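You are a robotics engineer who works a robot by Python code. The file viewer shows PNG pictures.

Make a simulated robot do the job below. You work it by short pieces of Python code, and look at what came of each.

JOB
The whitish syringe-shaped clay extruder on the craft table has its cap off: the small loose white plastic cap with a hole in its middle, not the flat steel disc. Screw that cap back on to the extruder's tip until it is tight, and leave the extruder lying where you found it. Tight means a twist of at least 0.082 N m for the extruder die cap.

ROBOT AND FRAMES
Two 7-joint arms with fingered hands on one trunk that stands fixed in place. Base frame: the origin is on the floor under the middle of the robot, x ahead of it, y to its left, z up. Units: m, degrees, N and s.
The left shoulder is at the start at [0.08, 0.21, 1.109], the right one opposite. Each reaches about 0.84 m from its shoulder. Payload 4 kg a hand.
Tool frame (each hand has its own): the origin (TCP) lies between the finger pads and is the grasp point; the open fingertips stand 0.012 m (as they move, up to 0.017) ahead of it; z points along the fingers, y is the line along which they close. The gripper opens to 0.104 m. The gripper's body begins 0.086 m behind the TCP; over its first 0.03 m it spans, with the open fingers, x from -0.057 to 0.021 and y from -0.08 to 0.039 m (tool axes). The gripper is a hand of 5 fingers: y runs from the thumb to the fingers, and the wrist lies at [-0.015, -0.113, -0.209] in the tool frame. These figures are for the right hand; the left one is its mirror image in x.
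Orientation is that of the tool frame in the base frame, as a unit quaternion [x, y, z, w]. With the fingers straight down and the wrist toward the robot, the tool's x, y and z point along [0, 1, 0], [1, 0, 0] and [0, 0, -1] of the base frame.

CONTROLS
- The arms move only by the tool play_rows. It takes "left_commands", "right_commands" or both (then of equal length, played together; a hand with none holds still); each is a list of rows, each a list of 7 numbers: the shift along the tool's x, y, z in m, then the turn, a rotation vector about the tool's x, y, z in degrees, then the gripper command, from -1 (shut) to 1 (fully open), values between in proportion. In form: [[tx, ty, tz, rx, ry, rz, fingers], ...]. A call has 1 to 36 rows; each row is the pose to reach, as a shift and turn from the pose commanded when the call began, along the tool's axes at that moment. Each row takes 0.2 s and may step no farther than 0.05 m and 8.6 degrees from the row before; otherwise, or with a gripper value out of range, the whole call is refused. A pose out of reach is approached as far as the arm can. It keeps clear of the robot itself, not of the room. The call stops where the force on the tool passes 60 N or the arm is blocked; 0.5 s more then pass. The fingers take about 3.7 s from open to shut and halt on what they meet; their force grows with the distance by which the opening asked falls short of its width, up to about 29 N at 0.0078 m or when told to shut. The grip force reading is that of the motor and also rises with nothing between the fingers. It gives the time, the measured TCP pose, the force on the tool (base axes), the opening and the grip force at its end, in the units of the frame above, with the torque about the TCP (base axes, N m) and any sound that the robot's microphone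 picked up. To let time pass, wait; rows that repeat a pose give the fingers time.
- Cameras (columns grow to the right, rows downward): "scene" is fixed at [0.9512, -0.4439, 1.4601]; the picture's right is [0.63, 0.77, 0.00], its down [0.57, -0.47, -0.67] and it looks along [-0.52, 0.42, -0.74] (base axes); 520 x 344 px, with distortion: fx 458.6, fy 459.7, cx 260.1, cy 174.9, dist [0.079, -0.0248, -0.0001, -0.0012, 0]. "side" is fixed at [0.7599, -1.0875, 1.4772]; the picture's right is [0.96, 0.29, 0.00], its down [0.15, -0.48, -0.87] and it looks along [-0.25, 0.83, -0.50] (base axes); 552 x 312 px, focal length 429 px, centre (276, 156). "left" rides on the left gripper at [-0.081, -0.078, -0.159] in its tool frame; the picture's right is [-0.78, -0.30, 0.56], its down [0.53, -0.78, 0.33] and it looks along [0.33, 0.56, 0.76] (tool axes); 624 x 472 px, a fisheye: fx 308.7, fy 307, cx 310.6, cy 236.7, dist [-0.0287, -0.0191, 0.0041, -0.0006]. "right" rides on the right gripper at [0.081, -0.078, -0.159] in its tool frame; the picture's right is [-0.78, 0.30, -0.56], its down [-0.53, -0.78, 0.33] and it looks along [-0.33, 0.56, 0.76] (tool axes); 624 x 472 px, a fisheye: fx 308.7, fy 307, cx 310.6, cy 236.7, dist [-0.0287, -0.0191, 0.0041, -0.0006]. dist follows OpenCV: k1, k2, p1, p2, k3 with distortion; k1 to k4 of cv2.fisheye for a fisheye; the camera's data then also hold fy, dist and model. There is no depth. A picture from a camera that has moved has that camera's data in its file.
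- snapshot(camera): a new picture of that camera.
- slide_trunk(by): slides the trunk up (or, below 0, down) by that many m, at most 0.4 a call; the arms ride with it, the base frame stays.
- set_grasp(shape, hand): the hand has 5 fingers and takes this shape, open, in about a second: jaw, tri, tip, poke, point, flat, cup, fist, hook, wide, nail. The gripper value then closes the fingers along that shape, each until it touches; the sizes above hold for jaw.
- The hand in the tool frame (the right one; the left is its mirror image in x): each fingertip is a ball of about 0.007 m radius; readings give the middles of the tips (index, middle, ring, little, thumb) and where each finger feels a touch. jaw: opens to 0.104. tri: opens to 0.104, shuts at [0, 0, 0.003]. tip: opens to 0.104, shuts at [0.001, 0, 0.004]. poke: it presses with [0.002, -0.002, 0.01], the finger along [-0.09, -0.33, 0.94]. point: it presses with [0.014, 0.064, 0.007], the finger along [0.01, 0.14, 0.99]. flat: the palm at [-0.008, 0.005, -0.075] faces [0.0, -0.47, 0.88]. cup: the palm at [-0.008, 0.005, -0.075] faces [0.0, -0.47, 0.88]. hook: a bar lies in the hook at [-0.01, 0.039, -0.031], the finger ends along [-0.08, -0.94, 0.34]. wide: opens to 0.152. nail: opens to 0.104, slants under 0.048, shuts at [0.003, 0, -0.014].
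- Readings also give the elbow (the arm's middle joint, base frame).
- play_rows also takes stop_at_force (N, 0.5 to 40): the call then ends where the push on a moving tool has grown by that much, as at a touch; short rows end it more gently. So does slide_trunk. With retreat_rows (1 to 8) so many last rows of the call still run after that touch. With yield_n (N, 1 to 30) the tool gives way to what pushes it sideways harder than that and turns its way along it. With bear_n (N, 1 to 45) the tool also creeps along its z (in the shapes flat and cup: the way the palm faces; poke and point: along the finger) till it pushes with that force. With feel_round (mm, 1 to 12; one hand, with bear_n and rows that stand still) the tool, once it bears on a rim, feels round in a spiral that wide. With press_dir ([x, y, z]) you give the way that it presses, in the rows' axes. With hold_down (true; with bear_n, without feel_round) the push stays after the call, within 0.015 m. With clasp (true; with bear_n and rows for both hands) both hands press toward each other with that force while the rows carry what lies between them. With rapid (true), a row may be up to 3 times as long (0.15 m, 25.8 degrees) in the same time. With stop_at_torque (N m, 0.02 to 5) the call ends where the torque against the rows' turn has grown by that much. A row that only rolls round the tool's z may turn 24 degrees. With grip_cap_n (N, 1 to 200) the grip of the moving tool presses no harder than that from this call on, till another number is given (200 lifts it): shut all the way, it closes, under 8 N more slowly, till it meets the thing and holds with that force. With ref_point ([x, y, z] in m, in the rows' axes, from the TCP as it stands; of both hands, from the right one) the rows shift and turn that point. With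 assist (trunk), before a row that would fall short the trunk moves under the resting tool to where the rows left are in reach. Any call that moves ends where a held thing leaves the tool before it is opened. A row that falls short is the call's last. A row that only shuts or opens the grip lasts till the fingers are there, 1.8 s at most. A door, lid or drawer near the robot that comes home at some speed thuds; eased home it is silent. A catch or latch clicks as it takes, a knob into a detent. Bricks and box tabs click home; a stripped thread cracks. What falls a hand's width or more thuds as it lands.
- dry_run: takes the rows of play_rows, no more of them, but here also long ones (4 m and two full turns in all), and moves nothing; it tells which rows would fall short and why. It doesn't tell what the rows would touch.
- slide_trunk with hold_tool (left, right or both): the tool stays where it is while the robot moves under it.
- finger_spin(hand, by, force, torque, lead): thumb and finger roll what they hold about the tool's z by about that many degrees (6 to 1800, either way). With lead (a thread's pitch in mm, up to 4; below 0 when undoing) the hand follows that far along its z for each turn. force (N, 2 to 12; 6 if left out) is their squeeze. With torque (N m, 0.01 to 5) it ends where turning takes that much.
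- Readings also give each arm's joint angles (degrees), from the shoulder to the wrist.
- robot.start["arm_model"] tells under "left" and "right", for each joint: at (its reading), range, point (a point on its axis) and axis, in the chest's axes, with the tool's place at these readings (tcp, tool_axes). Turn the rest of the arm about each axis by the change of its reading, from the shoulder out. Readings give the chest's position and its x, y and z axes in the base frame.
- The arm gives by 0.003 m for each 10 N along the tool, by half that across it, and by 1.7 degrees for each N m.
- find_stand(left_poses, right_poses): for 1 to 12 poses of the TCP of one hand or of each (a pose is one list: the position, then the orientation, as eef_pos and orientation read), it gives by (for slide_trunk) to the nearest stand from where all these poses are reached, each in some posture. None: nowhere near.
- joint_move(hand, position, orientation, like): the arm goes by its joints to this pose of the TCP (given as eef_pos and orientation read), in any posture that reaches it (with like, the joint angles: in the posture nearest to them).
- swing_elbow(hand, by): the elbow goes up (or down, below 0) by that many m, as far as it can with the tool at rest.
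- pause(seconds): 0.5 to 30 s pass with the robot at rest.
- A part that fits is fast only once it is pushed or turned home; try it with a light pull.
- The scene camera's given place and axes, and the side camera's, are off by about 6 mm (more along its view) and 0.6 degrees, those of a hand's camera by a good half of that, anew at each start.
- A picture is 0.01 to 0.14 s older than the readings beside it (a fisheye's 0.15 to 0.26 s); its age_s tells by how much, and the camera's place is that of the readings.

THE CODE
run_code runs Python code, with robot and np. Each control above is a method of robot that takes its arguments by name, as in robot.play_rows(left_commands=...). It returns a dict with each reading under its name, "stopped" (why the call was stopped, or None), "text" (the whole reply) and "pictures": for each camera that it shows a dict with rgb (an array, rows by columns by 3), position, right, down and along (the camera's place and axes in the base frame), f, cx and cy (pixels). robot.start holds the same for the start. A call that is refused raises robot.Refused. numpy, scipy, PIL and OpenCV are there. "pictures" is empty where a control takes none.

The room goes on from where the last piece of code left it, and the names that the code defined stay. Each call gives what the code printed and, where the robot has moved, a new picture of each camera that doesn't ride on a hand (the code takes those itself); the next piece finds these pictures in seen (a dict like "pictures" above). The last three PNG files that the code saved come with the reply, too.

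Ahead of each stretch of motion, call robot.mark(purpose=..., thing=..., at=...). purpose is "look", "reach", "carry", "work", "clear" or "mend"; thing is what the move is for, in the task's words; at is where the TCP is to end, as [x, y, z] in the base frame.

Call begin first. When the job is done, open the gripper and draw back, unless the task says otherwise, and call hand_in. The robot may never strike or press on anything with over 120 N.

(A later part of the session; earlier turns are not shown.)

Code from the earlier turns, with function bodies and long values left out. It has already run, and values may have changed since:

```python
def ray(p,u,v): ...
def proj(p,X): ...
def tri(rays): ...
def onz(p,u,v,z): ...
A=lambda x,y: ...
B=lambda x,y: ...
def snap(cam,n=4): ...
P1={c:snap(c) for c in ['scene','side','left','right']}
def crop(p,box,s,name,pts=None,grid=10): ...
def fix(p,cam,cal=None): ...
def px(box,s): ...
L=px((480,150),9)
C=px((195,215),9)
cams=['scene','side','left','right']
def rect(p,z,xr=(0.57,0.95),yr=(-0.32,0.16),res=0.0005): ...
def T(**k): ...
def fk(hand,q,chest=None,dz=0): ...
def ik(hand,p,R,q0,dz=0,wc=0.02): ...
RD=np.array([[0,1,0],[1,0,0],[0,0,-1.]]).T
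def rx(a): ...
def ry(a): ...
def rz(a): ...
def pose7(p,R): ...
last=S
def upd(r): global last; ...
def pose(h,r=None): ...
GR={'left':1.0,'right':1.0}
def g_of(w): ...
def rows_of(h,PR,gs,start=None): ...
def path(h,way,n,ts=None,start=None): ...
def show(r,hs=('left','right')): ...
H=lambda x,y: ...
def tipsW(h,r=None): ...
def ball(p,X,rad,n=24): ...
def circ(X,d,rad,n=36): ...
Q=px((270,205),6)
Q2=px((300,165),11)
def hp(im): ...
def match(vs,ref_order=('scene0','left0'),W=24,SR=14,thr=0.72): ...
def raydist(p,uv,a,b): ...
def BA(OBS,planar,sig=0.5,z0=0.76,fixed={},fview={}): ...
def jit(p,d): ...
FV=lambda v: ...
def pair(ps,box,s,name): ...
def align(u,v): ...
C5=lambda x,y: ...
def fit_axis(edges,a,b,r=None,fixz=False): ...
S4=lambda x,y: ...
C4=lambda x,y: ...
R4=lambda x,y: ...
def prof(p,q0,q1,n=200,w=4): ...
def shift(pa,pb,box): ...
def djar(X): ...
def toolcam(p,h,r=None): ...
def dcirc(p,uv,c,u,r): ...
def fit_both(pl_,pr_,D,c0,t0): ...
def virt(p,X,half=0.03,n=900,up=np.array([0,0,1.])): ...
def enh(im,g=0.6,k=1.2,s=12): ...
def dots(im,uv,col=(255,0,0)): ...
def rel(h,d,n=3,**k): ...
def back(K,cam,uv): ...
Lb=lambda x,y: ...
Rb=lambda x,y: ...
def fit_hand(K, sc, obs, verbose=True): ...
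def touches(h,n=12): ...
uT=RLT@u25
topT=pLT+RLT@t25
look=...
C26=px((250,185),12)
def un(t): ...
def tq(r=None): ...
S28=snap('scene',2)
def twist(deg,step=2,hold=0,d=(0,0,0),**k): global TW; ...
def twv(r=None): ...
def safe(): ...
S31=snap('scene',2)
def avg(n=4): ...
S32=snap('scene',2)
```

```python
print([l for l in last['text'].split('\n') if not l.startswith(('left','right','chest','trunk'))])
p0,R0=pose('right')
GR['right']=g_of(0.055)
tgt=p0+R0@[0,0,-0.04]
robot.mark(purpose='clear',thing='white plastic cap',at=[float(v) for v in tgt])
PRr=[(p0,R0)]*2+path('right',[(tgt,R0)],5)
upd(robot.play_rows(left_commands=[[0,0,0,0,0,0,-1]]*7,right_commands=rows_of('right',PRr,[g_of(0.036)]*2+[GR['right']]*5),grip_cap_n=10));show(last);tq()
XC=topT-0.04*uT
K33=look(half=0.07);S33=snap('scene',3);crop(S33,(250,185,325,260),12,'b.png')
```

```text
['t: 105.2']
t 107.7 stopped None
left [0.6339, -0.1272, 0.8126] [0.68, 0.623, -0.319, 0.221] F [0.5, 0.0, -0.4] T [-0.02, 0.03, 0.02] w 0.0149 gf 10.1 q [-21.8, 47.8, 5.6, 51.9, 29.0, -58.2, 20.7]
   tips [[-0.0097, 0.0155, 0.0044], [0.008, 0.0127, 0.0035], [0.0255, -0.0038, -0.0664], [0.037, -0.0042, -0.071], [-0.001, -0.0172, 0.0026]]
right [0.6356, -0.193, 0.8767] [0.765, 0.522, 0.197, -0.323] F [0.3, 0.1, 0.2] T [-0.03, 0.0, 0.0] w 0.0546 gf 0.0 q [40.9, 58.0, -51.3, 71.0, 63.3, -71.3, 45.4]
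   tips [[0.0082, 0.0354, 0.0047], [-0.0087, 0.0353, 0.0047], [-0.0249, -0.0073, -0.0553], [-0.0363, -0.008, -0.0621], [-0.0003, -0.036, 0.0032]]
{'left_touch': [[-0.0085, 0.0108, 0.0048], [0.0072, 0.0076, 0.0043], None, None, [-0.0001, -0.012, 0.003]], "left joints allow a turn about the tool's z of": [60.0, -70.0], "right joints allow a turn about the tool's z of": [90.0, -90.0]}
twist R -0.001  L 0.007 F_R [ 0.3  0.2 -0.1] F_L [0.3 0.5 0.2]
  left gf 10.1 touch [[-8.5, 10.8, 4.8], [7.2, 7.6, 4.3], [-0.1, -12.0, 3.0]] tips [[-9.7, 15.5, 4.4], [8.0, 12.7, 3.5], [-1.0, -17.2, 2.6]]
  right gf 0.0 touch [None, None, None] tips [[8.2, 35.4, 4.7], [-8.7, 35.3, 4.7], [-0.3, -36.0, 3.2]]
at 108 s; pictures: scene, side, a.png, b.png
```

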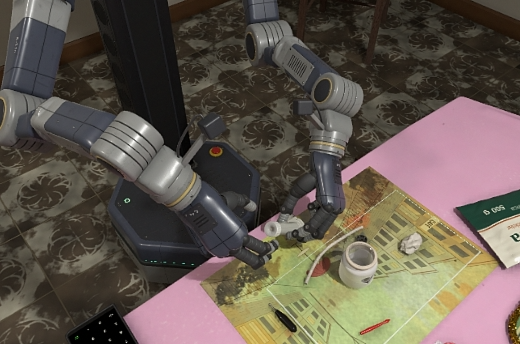

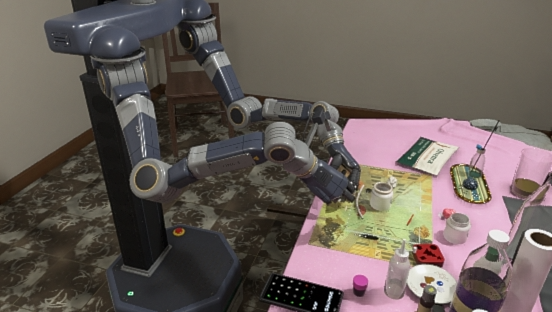

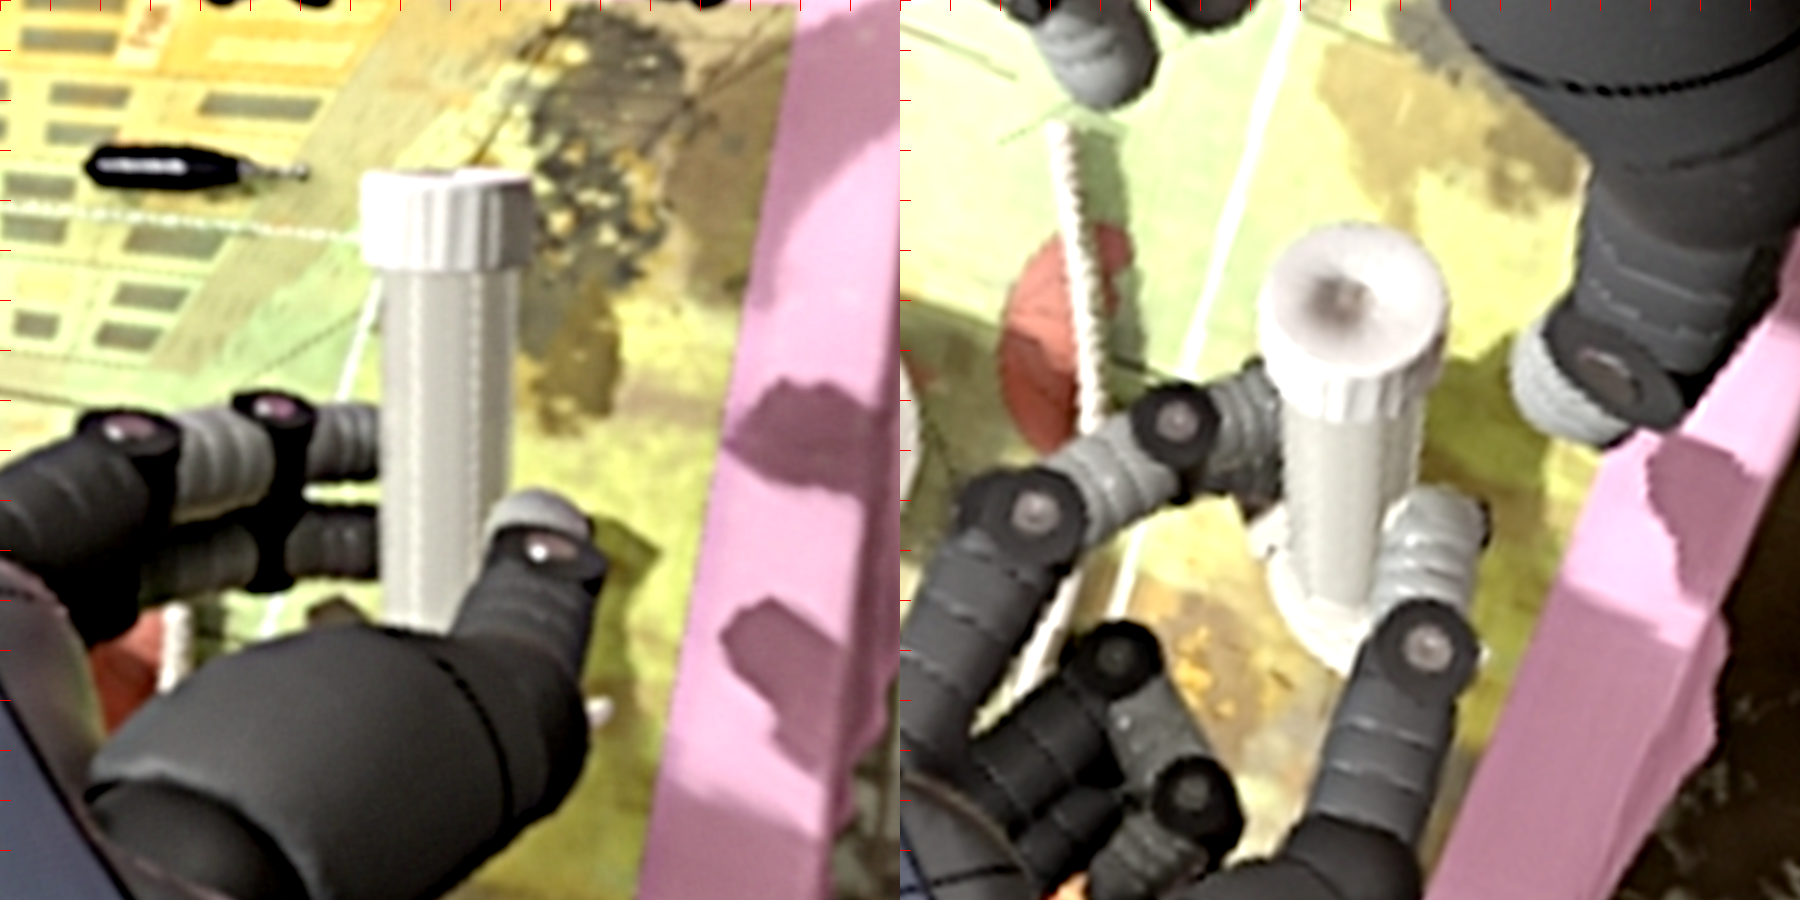

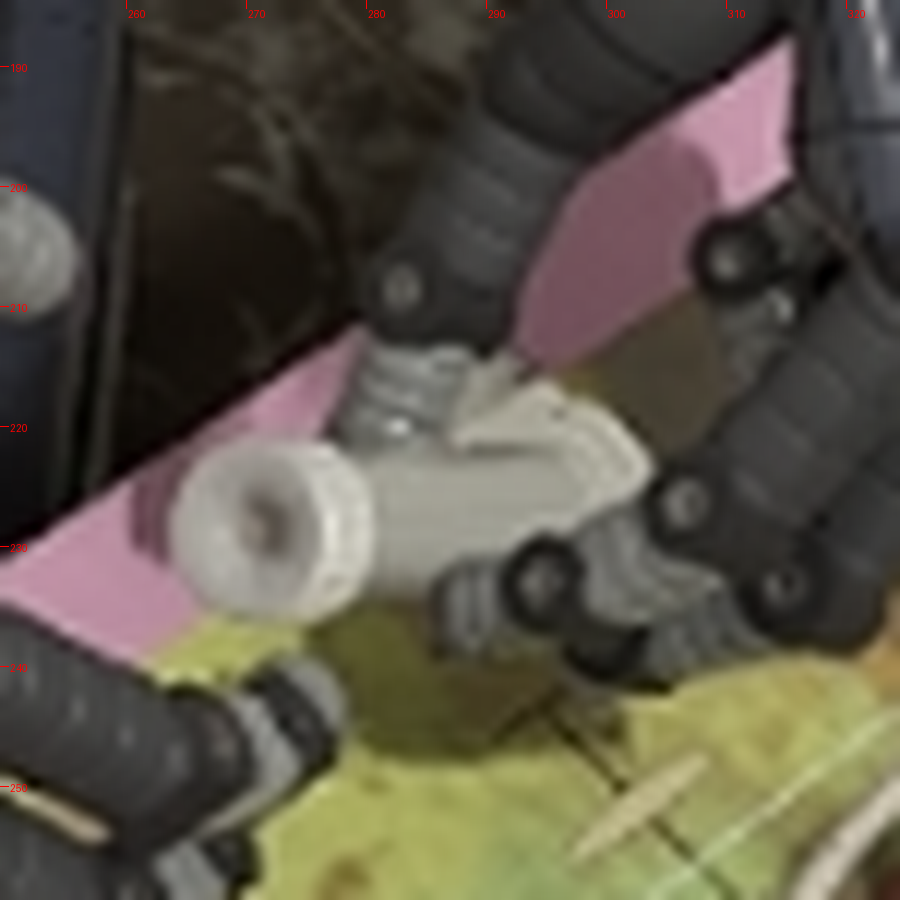

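```python
sc33=fix(S33,'scene')
obs={('l','edge'):[(382,280),(380,380),(381,450),(383,550),(519,280),(515,380),(511,470)],('r','edge'):[(1281,410),(1285,480),(1292,570),(1425,410),(1420,470)],('s','edge'):[C26(385,598),C26(430,583),C26(520,540),C26(400,452),C26(560,455)],
 ('l','top'):[(446,179)],('r','top'):[(1353,301)],('s','top'):[C26(250,532)],
 ('l','lt'):[(540,540),],('r','lt'):[(1434,535)],('r','rt'):[(1572,385)],('r','ri'):[(1102,57)]}
x33,c33,u33,t33=fit_hand(K33,sc33,obs)
topW=x33[:3];uW=un(x33[3:5]);pl0,Rl0=pose('left')
def onplane(p,uv,P,n): o,d=ray(p,*uv);return o+d*((P-o)@n)/(d@n)
Pw=topW-0.0745*uW
for nm,p,uv in [('scene',sc33,C26(470,395)),('left',dict(fix(K33['l'],'left'),position=fix(K33['l'],'left')['position']+x33[5:8]),back(K33,'left',(612,708)))]:
    w=Rl0.T@(onplane(p,uv,Pw,uW)-Pw);print(nm,(w*1000).round(1),np.degrees(np.arctan2(-w[2],-w[1])).round(1))
F={c:FV(c+'0') for c in cams};F['l1']=FV('left1');F['l2']=FV('left2')
nub0=T(scene=C(408,553),side=Q2(310,707),l1=Q(738,463),l2=Q(628,330))[0];pad0=T(scene=C(802,260),left=L(237,745),right=px((100,90),9)(217,246))[0]
print('original nub',nub0,'pad',pad0)
```

```text
top [ 0.6343 -0.1692  0.8504] tilt [-1.   1.1] dl [ 0.0003 -0.0004  0.0011] dr [ 0.0012  0.0011 -0.0014] rms 2.19
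in left tool: axis at [0.  0.1 5.1] top [-55.3   1.7   3.3] dir [-0.999   0.0302 -0.0321]
scene [ -0.3 -21.   -9.6] 24.6
left [ -0.7 -32.9  -8.9] 15.1
original nub [ 0.6355 -0.2349  0.7743] pad [ 0.6341 -0.1369  0.7744]
at 108 s; pictures: none, as the robot has not moved
```

```python
uh=np.array([-0.999,0.045,-0.025]);uh/=np.linalg.norm(uh);th=np.array([-0.0548,0.0013,0.003])
R1=ry(-9)@RD;dirF=np.array([0.012,-1,0.0]);dirF/=np.linalg.norm(dirF)
RLF=align(R1@uh,dirF)@R1
pLF=np.array([0.6352,-0.2365,0.7742])-RLF@th;print(pLF)
n=18
PL=[(pl0,Rl0)]*3+path('left',[(pLF+[0,0,0.009],RLF)],n-3)
pr0,Rr0=pose('right');pRE=np.array([0.50,-0.40,0.99])
PRr=path('right',[(pRE,rx(15)@rz(-5)@RD)],n-2);PRr+=[PRr[-1]]*2
md=min(np.linalg.norm((np.array([[-.081,-.078,-.159],[.015,-.113,-.209],th,[0,0,-.08]])@Rl.T+pl)[:,None]-(np.array([[.081,-.078,-.159],[-.015,-.113,-.209],[0,0,-.08]])@Rr_.T+pr)[None],axis=2).min() for (pl,Rl),(pr,Rr_) in zip(PL,PRr))
mz=min((p+R@(th-.1*uh+[0,0,.013]))[2] for p,R in PL)
GR['right']=1.0
kw=dict(left_commands=rows_of('left',PL,[-1]*n),right_commands=rows_of('right',PRr,np.linspace(0.15,1,n)))
tx=robot.dry_run(**kw)['text'];tx2=robot.dry_run(left_commands=rows_of('left',PL+[(pLF-[0,0,.003],RLF)],[-1]*(n+1)),right_commands=rows_of('right',PRr+[PRr[-1]],[1]*(n+1)))['text']
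print(md,mz,tx[:22],tx2[:22])
if tx.startswith('every') and tx2.startswith('every') and md>0.1 and mz>0.764:
    robot.mark(purpose='carry',thing='clay extruder',at=[float(v) for v in pLF])
    upd(robot.play_rows(**kw));show(last,['left'])
    if last['stopped'] is None:
        dz=pLF[2]-0.001-pose('left')[0][2]
        rel('left',[0,0,dz],n=7,stop_at_force=1.8);show(last,['left']);print(tipsW('left'))
    P34={c:snap(c,3) for c in cams}
    crop(P34['left'],(270,195,450,365),6,'a.png')
    pair([P1['side'],P34['side']],(305,185,360,245),14,'b.png')
```

```text
[ 0.635  -0.1818  0.7787]
0.1192370901854393 0.7660844578664725 every row is in reach
 every row is in reach

t 111.8 stopped None
left [0.636, -0.1809, 0.7886] [0.716, 0.693, 0.064, 0.047] F [0.6, 0.7, -0.2] T [0.01, 0.0, 0.01] w 0.0157 gf 9.9 q [-38.3, 62.5, -16.1, 29.9, -22.1, -61.0, 53.3]
   tips [[-0.0097, 0.0155, 0.0044], [0.008, 0.0127, 0.0035], [0.0255, -0.0038, -0.0664], [0.037, -0.0042, -0.071], [0.0002, -0.0169, 0.0035]]
{'left_touch': [[-0.0085, 0.0104, 0.0037], [0.0077, 0.0085, 0.0043], None, None, [0.0006, -0.0121, 0.002]], "left joints allow a turn about the tool's z of": [70.0, -20.0], "right joints allow a turn about the tool's z of": [90.0, -90.0]}
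t 113.8 stopped None
left [0.6365, -0.1824, 0.7772] [0.716, 0.693, 0.065, 0.048] F [0.0, 0.1, 0.2] T [0.0, 0.0, -0.02] w 0.0156 gf 9.4 q [-38.6, 62.5, -16.4, 27.7, -22.5, -59.1, 54.6]
   tips [[-0.0097, 0.0155, 0.0044], [0.0081, 0.0132, 0.0042], [0.0255, -0.0038, -0.0664], [0.037, -0.0042, -0.071], [0.0002, -0.0169, 0.0035]]
{'left_touch': [[-0.0085, 0.01, 0.0036], [0.008, 0.0091, 0.0041], None, None, [-0.0002, -0.0109, 0.0028]], "left joints allow a turn about the tool's z of": [70.0, -10.0]}
[[ 0.6522 -0.1925  0.7751]
 [ 0.6504 -0.1747  0.7754]
 [ 0.6229 -0.1582  0.8428]
 [ 0.6221 -0.1468  0.8476]
 [ 0.6204 -0.1815  0.7711]]
at 116 s; pictures: scene, side, a.png, b.png
```

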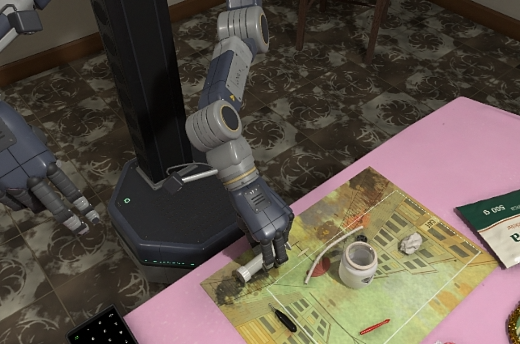

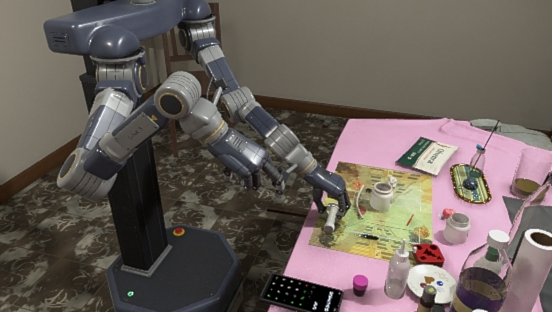

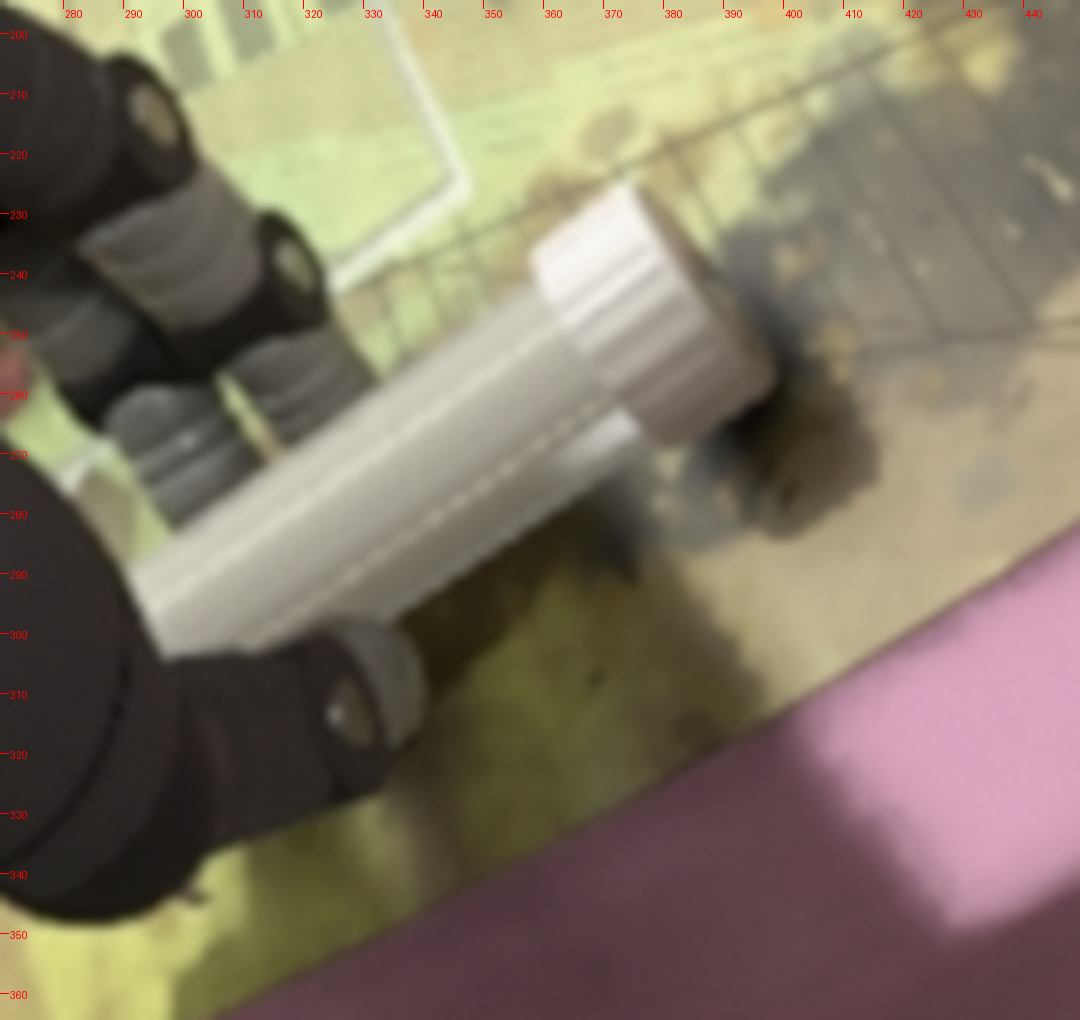

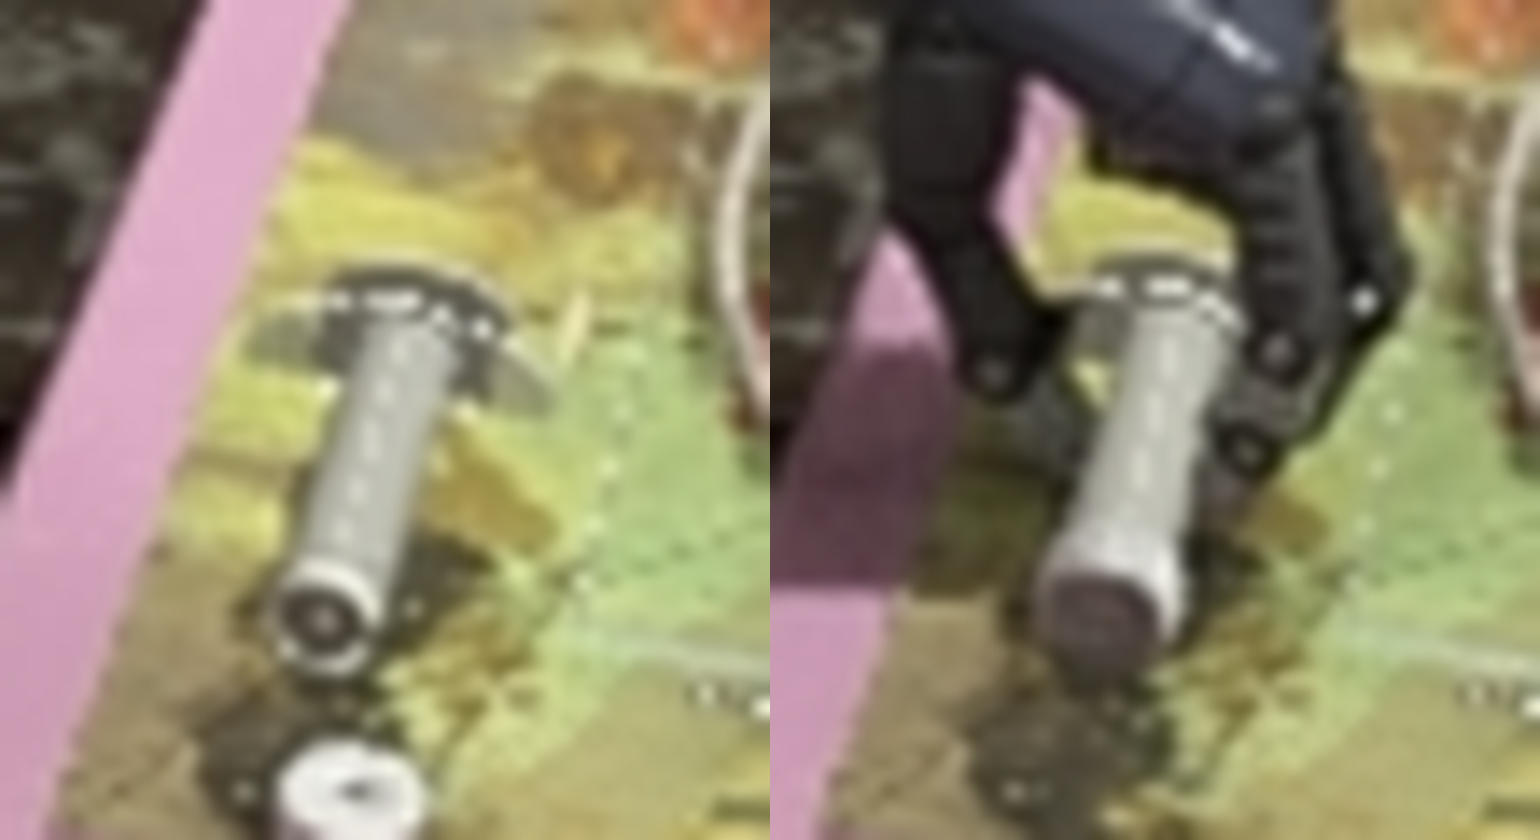

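```python
rel('left',[0,0,-0.0018],n=2,stop_at_force=1.8);show(last,['left'])
p0,R0=pose('left');pLE=np.array([0.52,0.03,0.97])
robot.mark(purpose='clear',thing='clay extruder',at=[float(v) for v in pLE])
PL=[(p0,R0)]*2+path('left',[(p0+[0,0,0.03],R0),(p0+[-0.012,0.02,0.08],R0),(pLE,ry(-9)@RD)],16)
gs=[g_of(0.034)]*6+list(np.linspace(g_of(0.04),1,12));GR['left']=1.0
upd(robot.play_rows(left_commands=rows_of('left',PL,gs)));show(last)
P35={c:snap(c,4) for c in cams}
pair([P1['scene'],P35['scene']],(195,205,315,325),8,'a.png')
pair([P1['side'],P35['side']],(255,110,552,312),3,'b.png')
p=fix(P35['right'],'right');u0,v0=proj(p,np.array([0.635,-0.19,0.774]))[0].astype(int)
crop(p,(max(u0-60,0),max(v0-55,0),u0+60,v0+55),8,'c.png')
```

```text
t 118.7 stopped None
left [0.6355, -0.1808, 0.7763] [0.716, 0.693, 0.065, 0.048] F [-0.6, 0.1, 0.4] T [-0.03, 0.02, -0.02] w 0.0149 gf 9.8 q [-38.5, 62.2, -16.4, 28.1, -22.5, -59.1, 54.5]
   tips [[-0.0097, 0.0155, 0.0044], [0.0081, 0.0132, 0.0042], [0.0255, -0.0038, -0.0664], [0.037, -0.0042, -0.071], [-0.0012, -0.0167, 0.0033]]
{'left_touch': [[-0.009, 0.0103, 0.0039], [0.0076, 0.0094, 0.0043], None, None, [0.0, -0.0115, 0.0024]], "left joints allow a turn about the tool's z of": [70.0, -10.0]}
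t 123.8 stopped None
left [0.5202, 0.0294, 0.9707] [0.705, 0.704, 0.057, 0.055] F [0.6, 1.0, -0.6] T [0.0, 0.03, 0.0] w 0.1008 gf 0.1 q [-21.5, 47.3, -10.0, 103.7, -15.4, -108.8, 20.3]
   tips [[-0.009, 0.0571, 0.0031], [0.0094, 0.0589, 0.0037], [0.025, -0.0068, -0.0557], [0.0361, -0.0083, -0.0619], [0.0005, -0.0597, 0.002]]
right [0.4988, -0.4008, 0.9886] [0.732, 0.668, 0.09, -0.096] F [-0.9, -1.1, 0.4] T [-0.02, -0.02, -0.02] w 0.0978 gf 0.1 q [71.0, 69.8, -46.9, 89.6, 71.4, -91.9, 13.9]
   tips [[0.0089, 0.0538, 0.0042], [-0.0084, 0.059, 0.0038], [-0.0249, -0.0073, -0.0553], [-0.0363, -0.008, -0.0621], [-0.0002, -0.0605, 0.0025]]
{"left joints allow a turn about the tool's z of": [210.0, -130.0]}
at 127 s; pictures: scene, side, a.png, b.png, c.png
```

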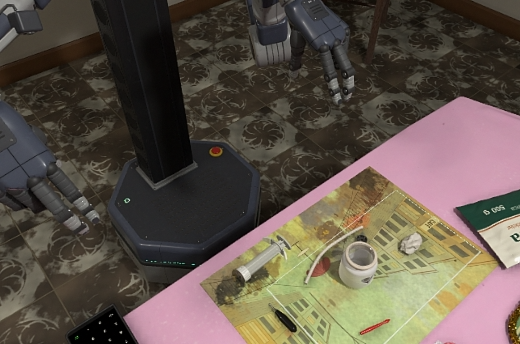

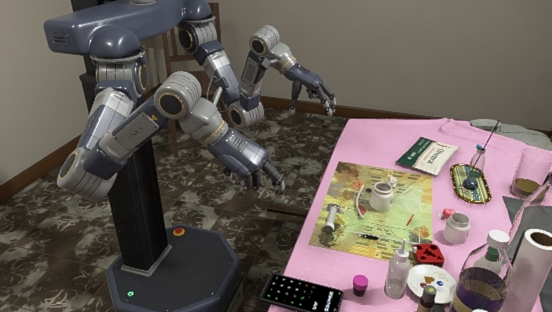

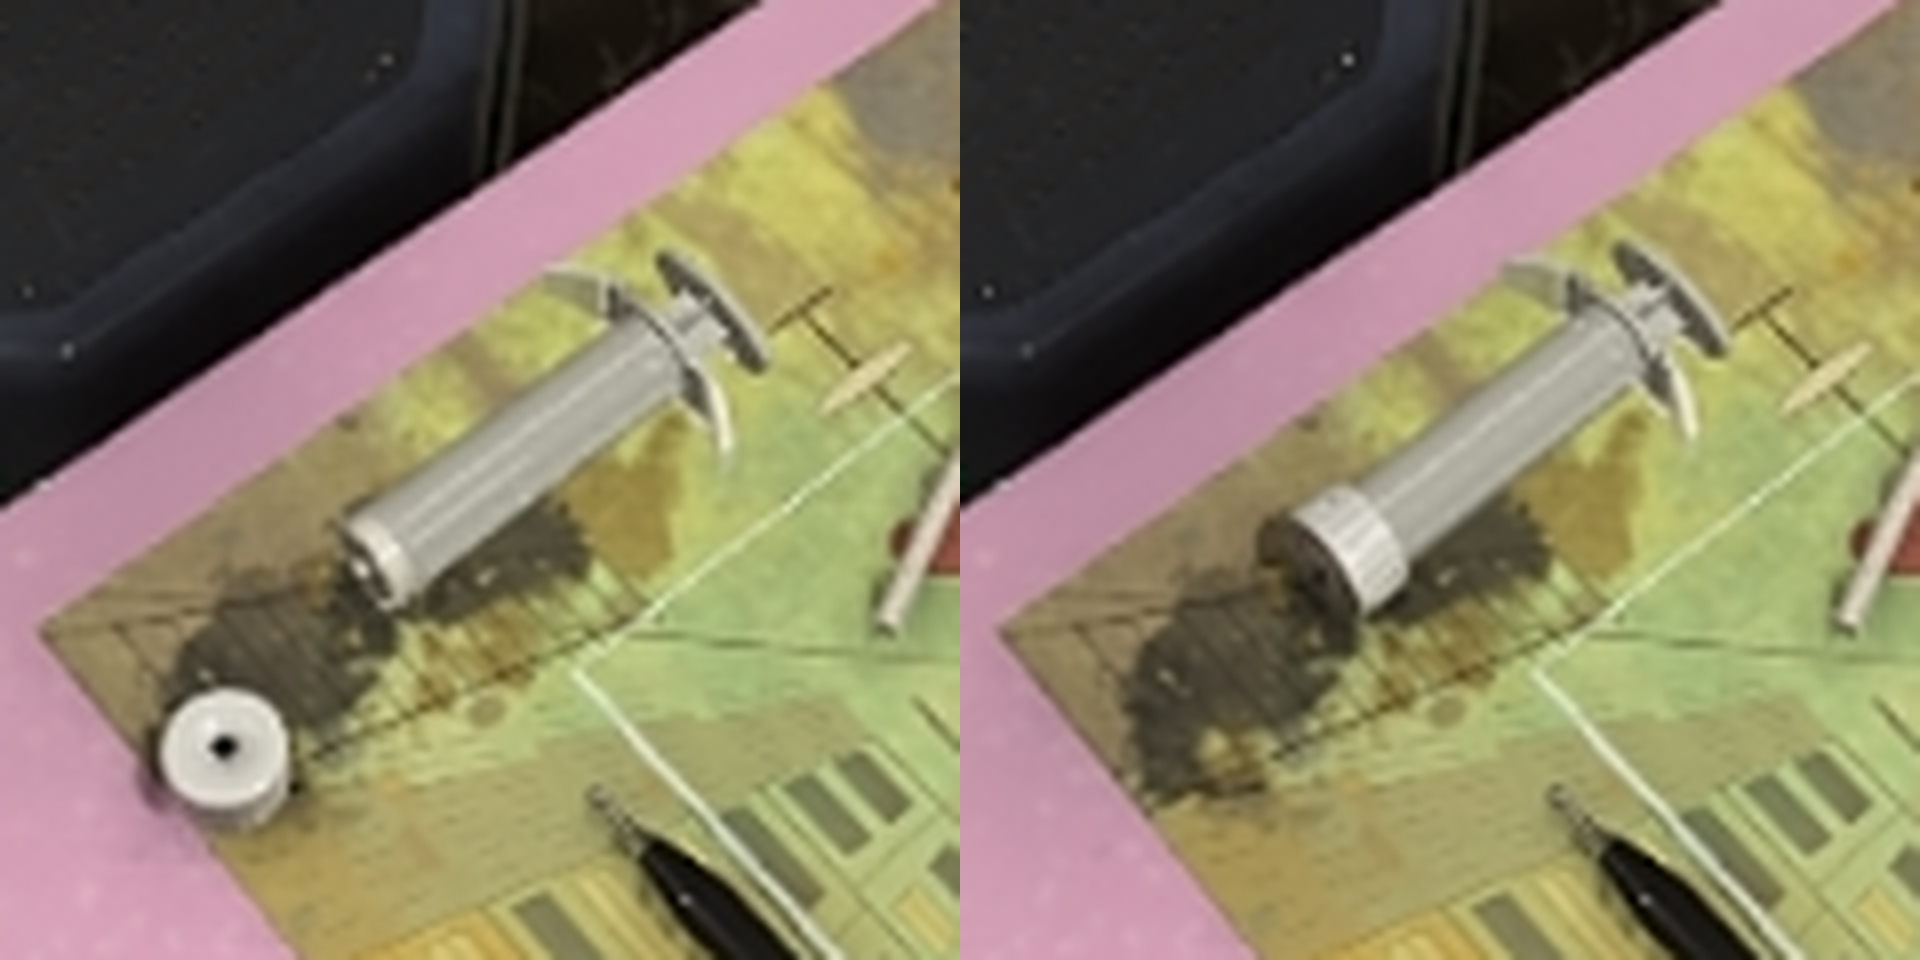

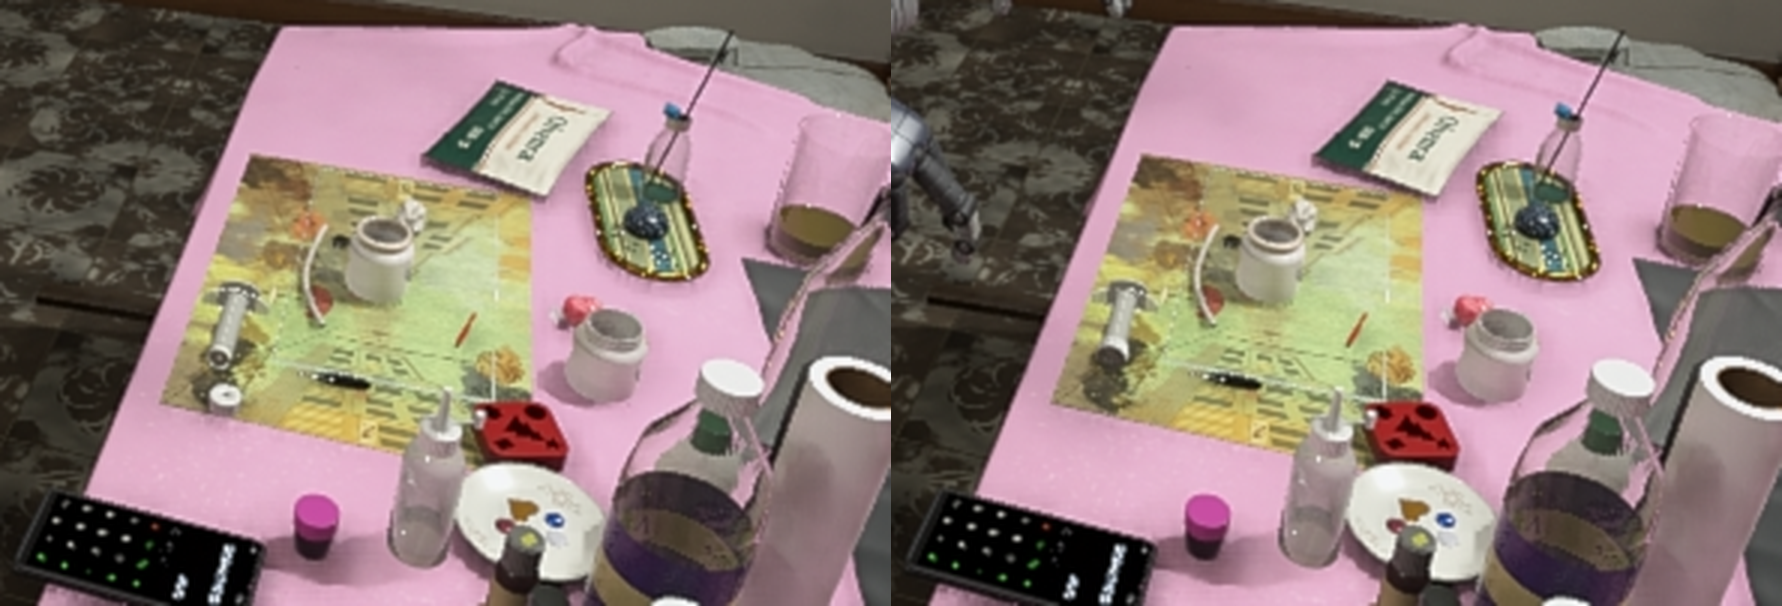

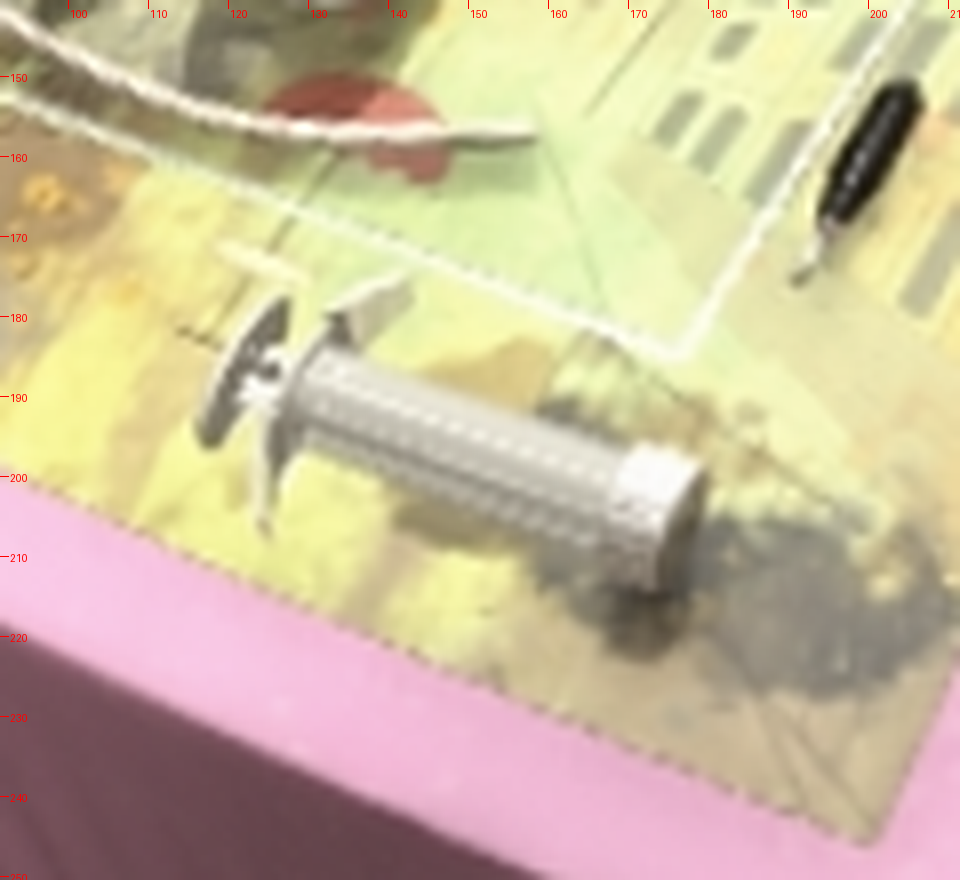

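```python
A1=snap('right',2);A2=snap('right',2)
print(shift(P35['right'],A1,(110,170,185,220)),shift(A1,A2,(110,170,150,212)))
```

```text
(array([-0., -0.]), 0.999) (array([-0.01,  0.  ]), 0.999)
at 129 s; pictures: none, as the robot has not moved
```

Request:
hand_in()

```text
Handed in.
```

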